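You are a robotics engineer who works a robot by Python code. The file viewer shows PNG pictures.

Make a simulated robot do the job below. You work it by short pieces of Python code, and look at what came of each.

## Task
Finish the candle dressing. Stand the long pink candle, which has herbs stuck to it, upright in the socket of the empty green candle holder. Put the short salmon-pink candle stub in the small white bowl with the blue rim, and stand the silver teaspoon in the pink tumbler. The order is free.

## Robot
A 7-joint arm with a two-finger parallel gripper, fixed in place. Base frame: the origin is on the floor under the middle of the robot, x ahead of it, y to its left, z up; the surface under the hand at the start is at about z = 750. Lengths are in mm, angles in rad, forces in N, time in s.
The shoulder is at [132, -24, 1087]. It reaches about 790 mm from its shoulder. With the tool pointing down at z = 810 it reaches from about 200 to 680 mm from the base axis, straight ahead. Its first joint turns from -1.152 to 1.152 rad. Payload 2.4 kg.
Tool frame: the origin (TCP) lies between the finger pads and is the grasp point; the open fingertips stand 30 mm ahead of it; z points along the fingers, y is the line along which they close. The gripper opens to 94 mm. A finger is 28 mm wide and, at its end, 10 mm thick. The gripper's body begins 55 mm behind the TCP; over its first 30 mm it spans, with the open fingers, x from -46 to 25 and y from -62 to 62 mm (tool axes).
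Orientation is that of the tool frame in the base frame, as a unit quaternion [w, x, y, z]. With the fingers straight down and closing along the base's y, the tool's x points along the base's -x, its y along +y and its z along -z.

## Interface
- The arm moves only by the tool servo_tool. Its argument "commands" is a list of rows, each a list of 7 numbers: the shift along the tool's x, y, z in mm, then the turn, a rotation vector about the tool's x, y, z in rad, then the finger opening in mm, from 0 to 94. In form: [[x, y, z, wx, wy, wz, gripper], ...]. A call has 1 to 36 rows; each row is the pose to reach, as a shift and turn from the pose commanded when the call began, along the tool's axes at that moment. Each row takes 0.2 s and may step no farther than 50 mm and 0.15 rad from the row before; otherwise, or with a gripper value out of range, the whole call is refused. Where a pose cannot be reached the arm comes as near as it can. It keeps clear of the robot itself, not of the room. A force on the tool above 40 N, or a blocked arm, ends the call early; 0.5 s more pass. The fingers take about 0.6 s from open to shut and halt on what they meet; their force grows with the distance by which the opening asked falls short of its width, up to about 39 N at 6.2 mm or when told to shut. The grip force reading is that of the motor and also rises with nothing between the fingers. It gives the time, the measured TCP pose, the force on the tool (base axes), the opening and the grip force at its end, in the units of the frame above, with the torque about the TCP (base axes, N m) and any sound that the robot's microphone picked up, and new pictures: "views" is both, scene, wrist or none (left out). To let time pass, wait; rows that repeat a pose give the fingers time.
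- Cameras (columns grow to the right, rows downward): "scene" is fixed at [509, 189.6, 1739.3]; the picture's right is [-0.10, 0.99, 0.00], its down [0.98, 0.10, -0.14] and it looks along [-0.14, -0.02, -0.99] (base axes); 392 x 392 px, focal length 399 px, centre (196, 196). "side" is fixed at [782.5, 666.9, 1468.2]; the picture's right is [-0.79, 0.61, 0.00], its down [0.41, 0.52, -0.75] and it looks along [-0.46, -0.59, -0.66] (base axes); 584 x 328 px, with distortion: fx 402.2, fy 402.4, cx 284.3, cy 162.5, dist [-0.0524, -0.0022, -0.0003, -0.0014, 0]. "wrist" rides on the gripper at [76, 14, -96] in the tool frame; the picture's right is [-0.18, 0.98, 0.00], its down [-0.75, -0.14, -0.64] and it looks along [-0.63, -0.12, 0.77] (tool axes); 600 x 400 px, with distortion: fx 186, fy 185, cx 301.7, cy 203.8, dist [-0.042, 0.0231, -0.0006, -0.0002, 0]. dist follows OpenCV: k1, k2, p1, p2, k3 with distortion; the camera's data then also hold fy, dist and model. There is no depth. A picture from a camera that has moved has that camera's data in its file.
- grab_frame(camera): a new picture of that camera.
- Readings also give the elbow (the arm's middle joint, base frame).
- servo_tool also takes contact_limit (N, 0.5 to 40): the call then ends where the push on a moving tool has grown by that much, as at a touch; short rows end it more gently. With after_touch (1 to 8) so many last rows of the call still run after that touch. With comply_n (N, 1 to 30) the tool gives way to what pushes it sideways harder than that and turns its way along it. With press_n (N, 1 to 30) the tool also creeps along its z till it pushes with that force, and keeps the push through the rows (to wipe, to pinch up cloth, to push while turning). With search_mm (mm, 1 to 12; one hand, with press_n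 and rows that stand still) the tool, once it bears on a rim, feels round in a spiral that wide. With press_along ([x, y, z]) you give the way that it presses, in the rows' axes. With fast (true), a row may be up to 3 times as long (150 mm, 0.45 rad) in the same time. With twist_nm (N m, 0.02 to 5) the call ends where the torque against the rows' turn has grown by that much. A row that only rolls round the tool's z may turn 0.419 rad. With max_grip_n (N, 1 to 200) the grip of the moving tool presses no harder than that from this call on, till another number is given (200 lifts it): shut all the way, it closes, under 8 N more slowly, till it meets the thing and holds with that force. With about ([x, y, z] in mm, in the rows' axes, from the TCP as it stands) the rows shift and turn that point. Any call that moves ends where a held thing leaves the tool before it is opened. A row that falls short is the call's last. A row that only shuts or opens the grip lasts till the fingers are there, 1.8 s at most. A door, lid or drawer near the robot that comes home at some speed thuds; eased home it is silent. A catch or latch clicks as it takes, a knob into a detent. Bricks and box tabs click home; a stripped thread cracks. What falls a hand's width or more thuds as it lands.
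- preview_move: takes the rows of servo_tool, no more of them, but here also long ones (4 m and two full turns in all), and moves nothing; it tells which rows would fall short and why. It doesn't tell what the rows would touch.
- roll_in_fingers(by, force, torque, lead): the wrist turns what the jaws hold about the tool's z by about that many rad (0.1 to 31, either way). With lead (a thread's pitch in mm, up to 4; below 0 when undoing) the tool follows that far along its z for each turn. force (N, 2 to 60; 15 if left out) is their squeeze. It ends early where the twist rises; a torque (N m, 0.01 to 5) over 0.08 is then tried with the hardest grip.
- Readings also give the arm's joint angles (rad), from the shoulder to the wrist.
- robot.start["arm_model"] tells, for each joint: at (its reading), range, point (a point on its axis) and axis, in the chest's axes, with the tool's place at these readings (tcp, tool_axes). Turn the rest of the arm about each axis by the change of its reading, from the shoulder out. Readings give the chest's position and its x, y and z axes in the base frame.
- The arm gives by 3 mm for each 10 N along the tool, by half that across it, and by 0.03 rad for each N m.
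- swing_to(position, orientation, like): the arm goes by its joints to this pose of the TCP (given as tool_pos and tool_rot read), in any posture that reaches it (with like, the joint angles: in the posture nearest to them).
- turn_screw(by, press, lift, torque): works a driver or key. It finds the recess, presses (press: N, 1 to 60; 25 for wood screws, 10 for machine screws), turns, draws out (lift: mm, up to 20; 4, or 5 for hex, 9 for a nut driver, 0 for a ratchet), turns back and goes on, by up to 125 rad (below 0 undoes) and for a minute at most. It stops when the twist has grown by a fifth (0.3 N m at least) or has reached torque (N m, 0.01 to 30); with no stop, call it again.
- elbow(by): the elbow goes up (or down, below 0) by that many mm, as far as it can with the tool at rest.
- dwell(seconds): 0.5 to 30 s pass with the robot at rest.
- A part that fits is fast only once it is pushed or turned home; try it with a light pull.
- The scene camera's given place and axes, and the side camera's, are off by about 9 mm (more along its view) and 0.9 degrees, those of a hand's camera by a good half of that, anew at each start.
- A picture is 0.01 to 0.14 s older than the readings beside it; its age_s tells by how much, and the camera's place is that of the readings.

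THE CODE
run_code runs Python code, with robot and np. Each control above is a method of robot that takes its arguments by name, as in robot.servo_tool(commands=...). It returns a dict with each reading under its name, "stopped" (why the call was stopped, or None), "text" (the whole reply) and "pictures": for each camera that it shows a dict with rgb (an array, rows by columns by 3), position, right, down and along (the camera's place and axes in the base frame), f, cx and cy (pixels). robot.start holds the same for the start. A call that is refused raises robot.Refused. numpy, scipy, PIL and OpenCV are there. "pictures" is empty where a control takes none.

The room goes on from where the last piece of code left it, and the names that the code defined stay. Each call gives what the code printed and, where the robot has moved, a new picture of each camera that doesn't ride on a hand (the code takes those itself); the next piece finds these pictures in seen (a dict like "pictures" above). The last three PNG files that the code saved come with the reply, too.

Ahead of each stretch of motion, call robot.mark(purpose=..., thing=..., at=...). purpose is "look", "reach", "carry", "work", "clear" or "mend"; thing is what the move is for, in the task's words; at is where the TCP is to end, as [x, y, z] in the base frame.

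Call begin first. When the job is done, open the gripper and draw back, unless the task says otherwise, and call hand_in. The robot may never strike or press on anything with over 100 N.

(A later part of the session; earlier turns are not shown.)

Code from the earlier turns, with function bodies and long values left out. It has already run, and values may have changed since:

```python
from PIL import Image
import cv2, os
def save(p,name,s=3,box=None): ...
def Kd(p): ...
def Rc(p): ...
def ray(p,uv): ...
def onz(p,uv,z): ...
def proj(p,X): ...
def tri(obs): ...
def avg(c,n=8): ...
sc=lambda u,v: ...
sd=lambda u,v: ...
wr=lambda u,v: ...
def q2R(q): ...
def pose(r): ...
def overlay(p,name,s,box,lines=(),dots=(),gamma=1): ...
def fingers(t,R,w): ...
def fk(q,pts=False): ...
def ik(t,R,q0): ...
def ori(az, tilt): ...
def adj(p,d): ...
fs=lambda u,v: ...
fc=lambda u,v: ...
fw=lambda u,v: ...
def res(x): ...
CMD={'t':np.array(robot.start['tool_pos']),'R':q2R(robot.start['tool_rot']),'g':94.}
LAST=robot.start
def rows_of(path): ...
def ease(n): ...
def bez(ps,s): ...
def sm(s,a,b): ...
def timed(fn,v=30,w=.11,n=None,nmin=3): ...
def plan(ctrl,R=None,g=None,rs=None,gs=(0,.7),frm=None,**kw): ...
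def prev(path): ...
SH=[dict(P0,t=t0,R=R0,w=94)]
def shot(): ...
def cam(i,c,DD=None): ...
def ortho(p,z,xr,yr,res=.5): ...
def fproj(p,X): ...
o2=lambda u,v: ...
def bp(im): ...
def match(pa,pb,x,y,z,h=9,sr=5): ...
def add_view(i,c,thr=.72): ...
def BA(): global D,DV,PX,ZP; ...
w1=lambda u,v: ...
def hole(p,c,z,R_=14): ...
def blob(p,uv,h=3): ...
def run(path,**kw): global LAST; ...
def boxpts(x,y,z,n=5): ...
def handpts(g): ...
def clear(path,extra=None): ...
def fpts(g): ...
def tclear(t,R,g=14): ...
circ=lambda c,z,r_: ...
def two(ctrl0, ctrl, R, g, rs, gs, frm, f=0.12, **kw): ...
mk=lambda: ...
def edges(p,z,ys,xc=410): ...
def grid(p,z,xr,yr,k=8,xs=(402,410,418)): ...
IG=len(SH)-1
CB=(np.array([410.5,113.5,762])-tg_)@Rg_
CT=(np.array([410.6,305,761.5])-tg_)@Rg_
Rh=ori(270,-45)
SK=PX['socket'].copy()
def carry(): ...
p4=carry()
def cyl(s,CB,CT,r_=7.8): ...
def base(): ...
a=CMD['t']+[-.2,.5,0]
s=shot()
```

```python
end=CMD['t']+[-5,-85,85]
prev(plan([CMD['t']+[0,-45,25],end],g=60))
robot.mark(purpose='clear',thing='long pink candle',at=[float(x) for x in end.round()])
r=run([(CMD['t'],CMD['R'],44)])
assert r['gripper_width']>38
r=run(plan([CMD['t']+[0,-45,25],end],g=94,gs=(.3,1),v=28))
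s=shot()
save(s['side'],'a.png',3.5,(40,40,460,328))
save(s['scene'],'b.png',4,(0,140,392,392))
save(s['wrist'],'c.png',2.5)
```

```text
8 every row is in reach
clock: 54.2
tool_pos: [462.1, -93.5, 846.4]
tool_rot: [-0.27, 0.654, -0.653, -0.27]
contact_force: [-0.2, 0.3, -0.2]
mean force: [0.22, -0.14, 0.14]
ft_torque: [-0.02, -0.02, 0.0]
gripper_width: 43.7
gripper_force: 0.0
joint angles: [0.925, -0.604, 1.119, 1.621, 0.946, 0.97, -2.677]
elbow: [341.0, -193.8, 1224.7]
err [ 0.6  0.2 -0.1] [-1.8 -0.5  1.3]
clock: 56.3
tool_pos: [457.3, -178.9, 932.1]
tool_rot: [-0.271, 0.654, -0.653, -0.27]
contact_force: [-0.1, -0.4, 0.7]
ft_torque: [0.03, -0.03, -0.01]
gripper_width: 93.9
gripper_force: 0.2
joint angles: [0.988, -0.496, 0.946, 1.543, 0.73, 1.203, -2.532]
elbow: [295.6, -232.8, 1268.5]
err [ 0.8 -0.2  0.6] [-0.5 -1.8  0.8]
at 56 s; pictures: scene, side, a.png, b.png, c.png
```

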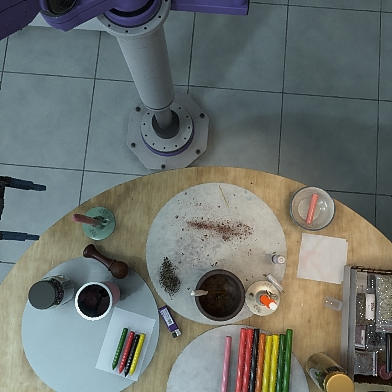

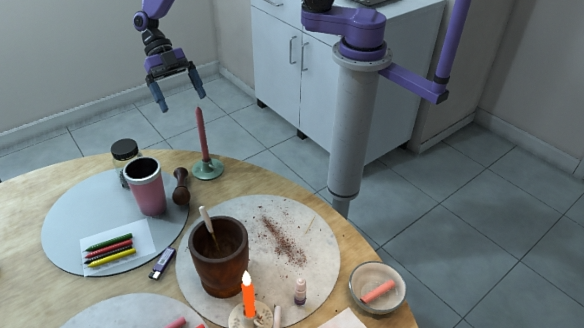

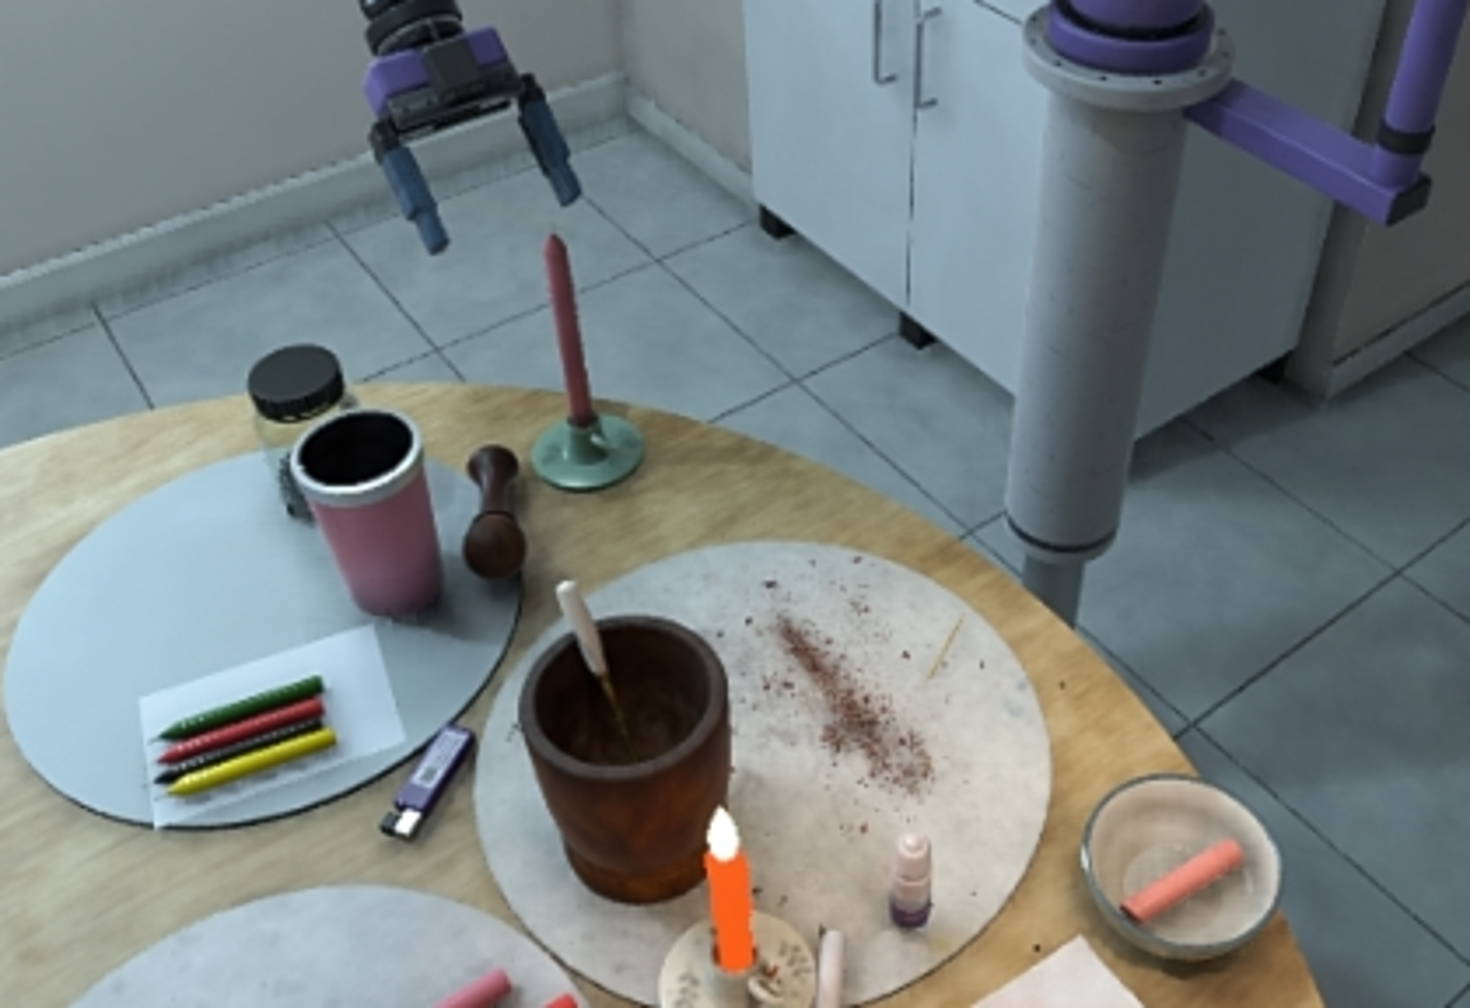

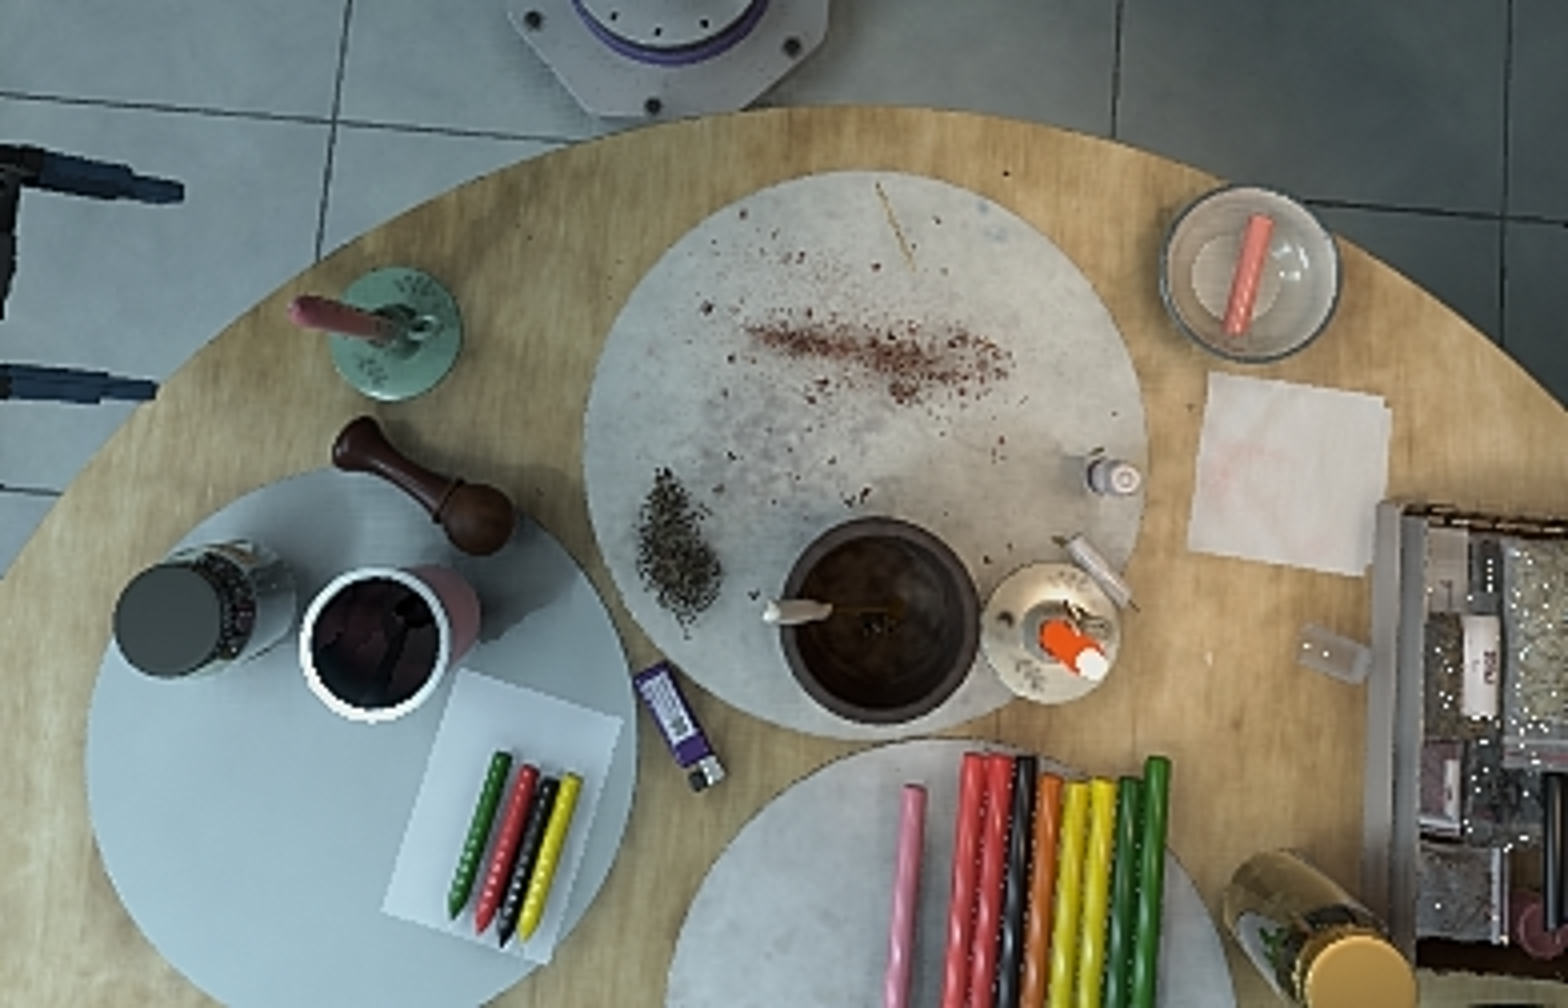

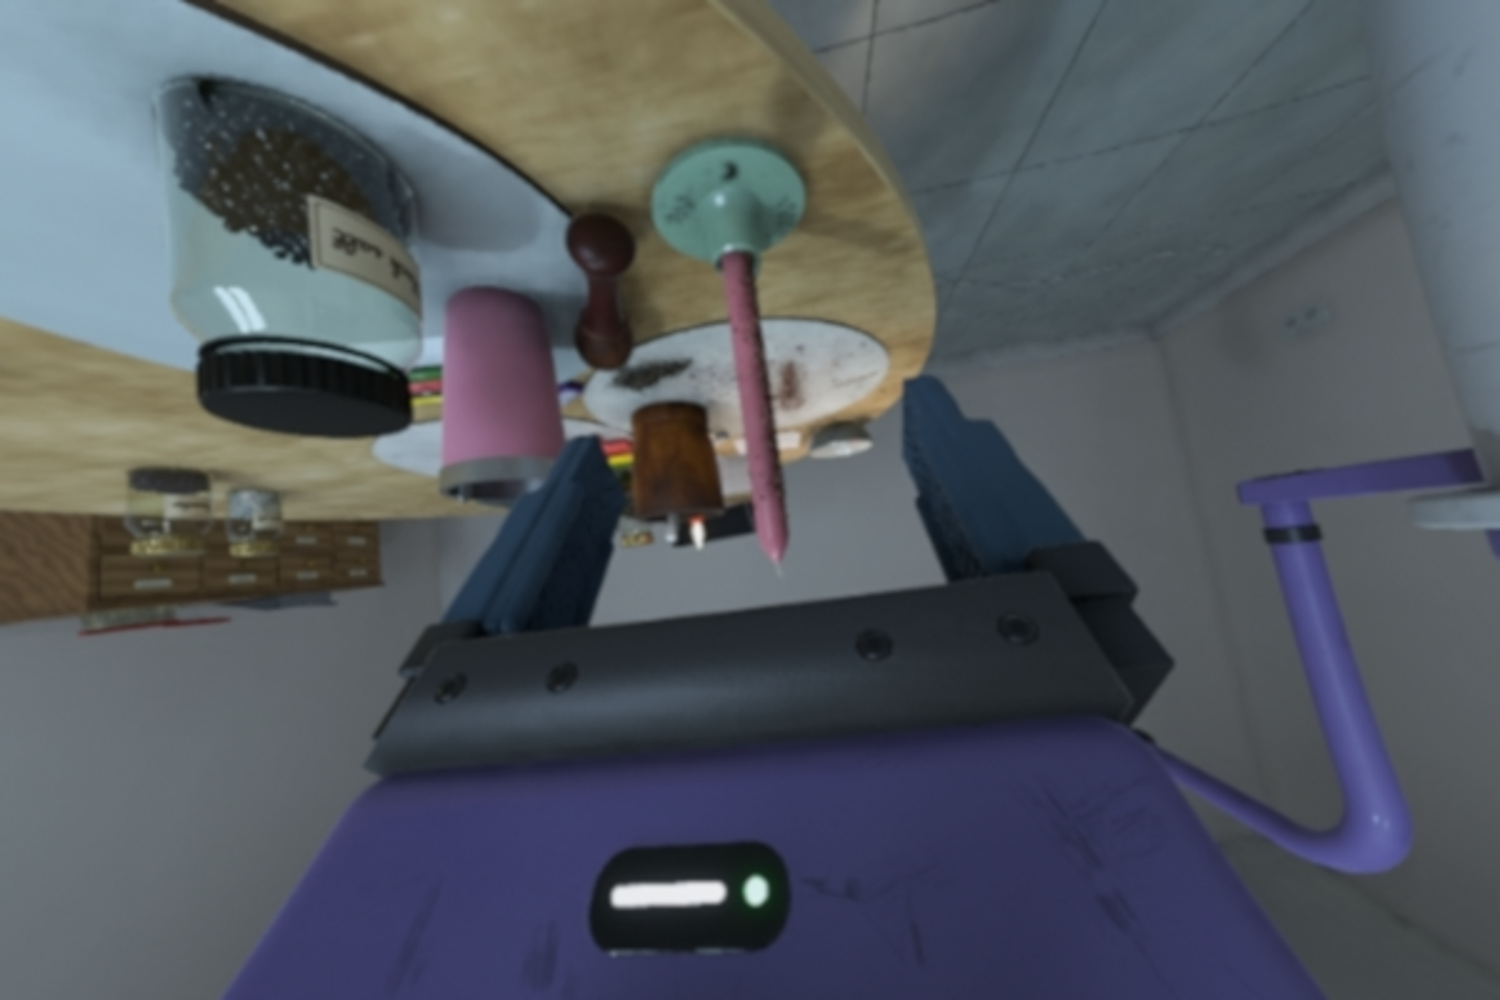

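```python
tip,e=tri([(cam(-1,'scene'),sc(290,309)),(cam(-1,'side'),(554/3.5+39.5,234/3.5+39.5)),(cam(-1,'wrist'),wr(779,562))])
print(tip,e,'lean deg',np.degrees(np.arctan2(np.hypot(*(tip-SK)[:2]),tip[2]-SK[2])))
A=SH[0]['scene']['rgb'].astype(float);B=SH[-1]['scene']['rgb'].astype(float)
save(np.clip(np.abs(A-B)*4,0,255).astype(np.uint8),'a.png',3,(0,140,392,392))
overlay(SH[-1]['scene'],'b.png',10,(65,270,135,330),gamma=.55)
```

```text
[462.3 -73.3 949.5] [2.3, 1.7, 1.3] lean deg 1.0784270445627384
at 56 s; pictures: a.png, b.png
```

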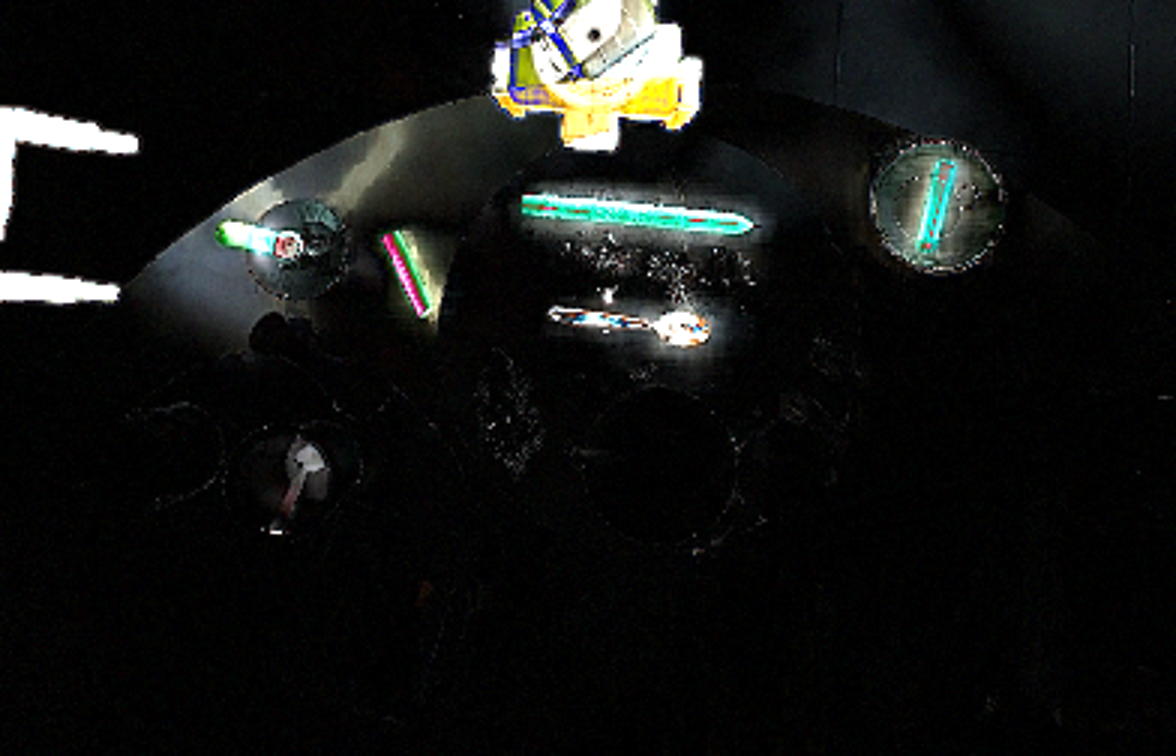

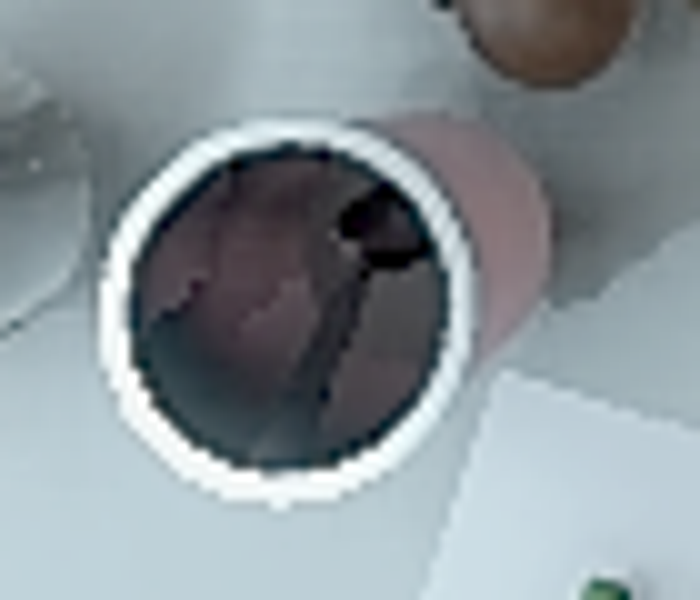

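Request:
hand_in()

```text
Handed in.
```

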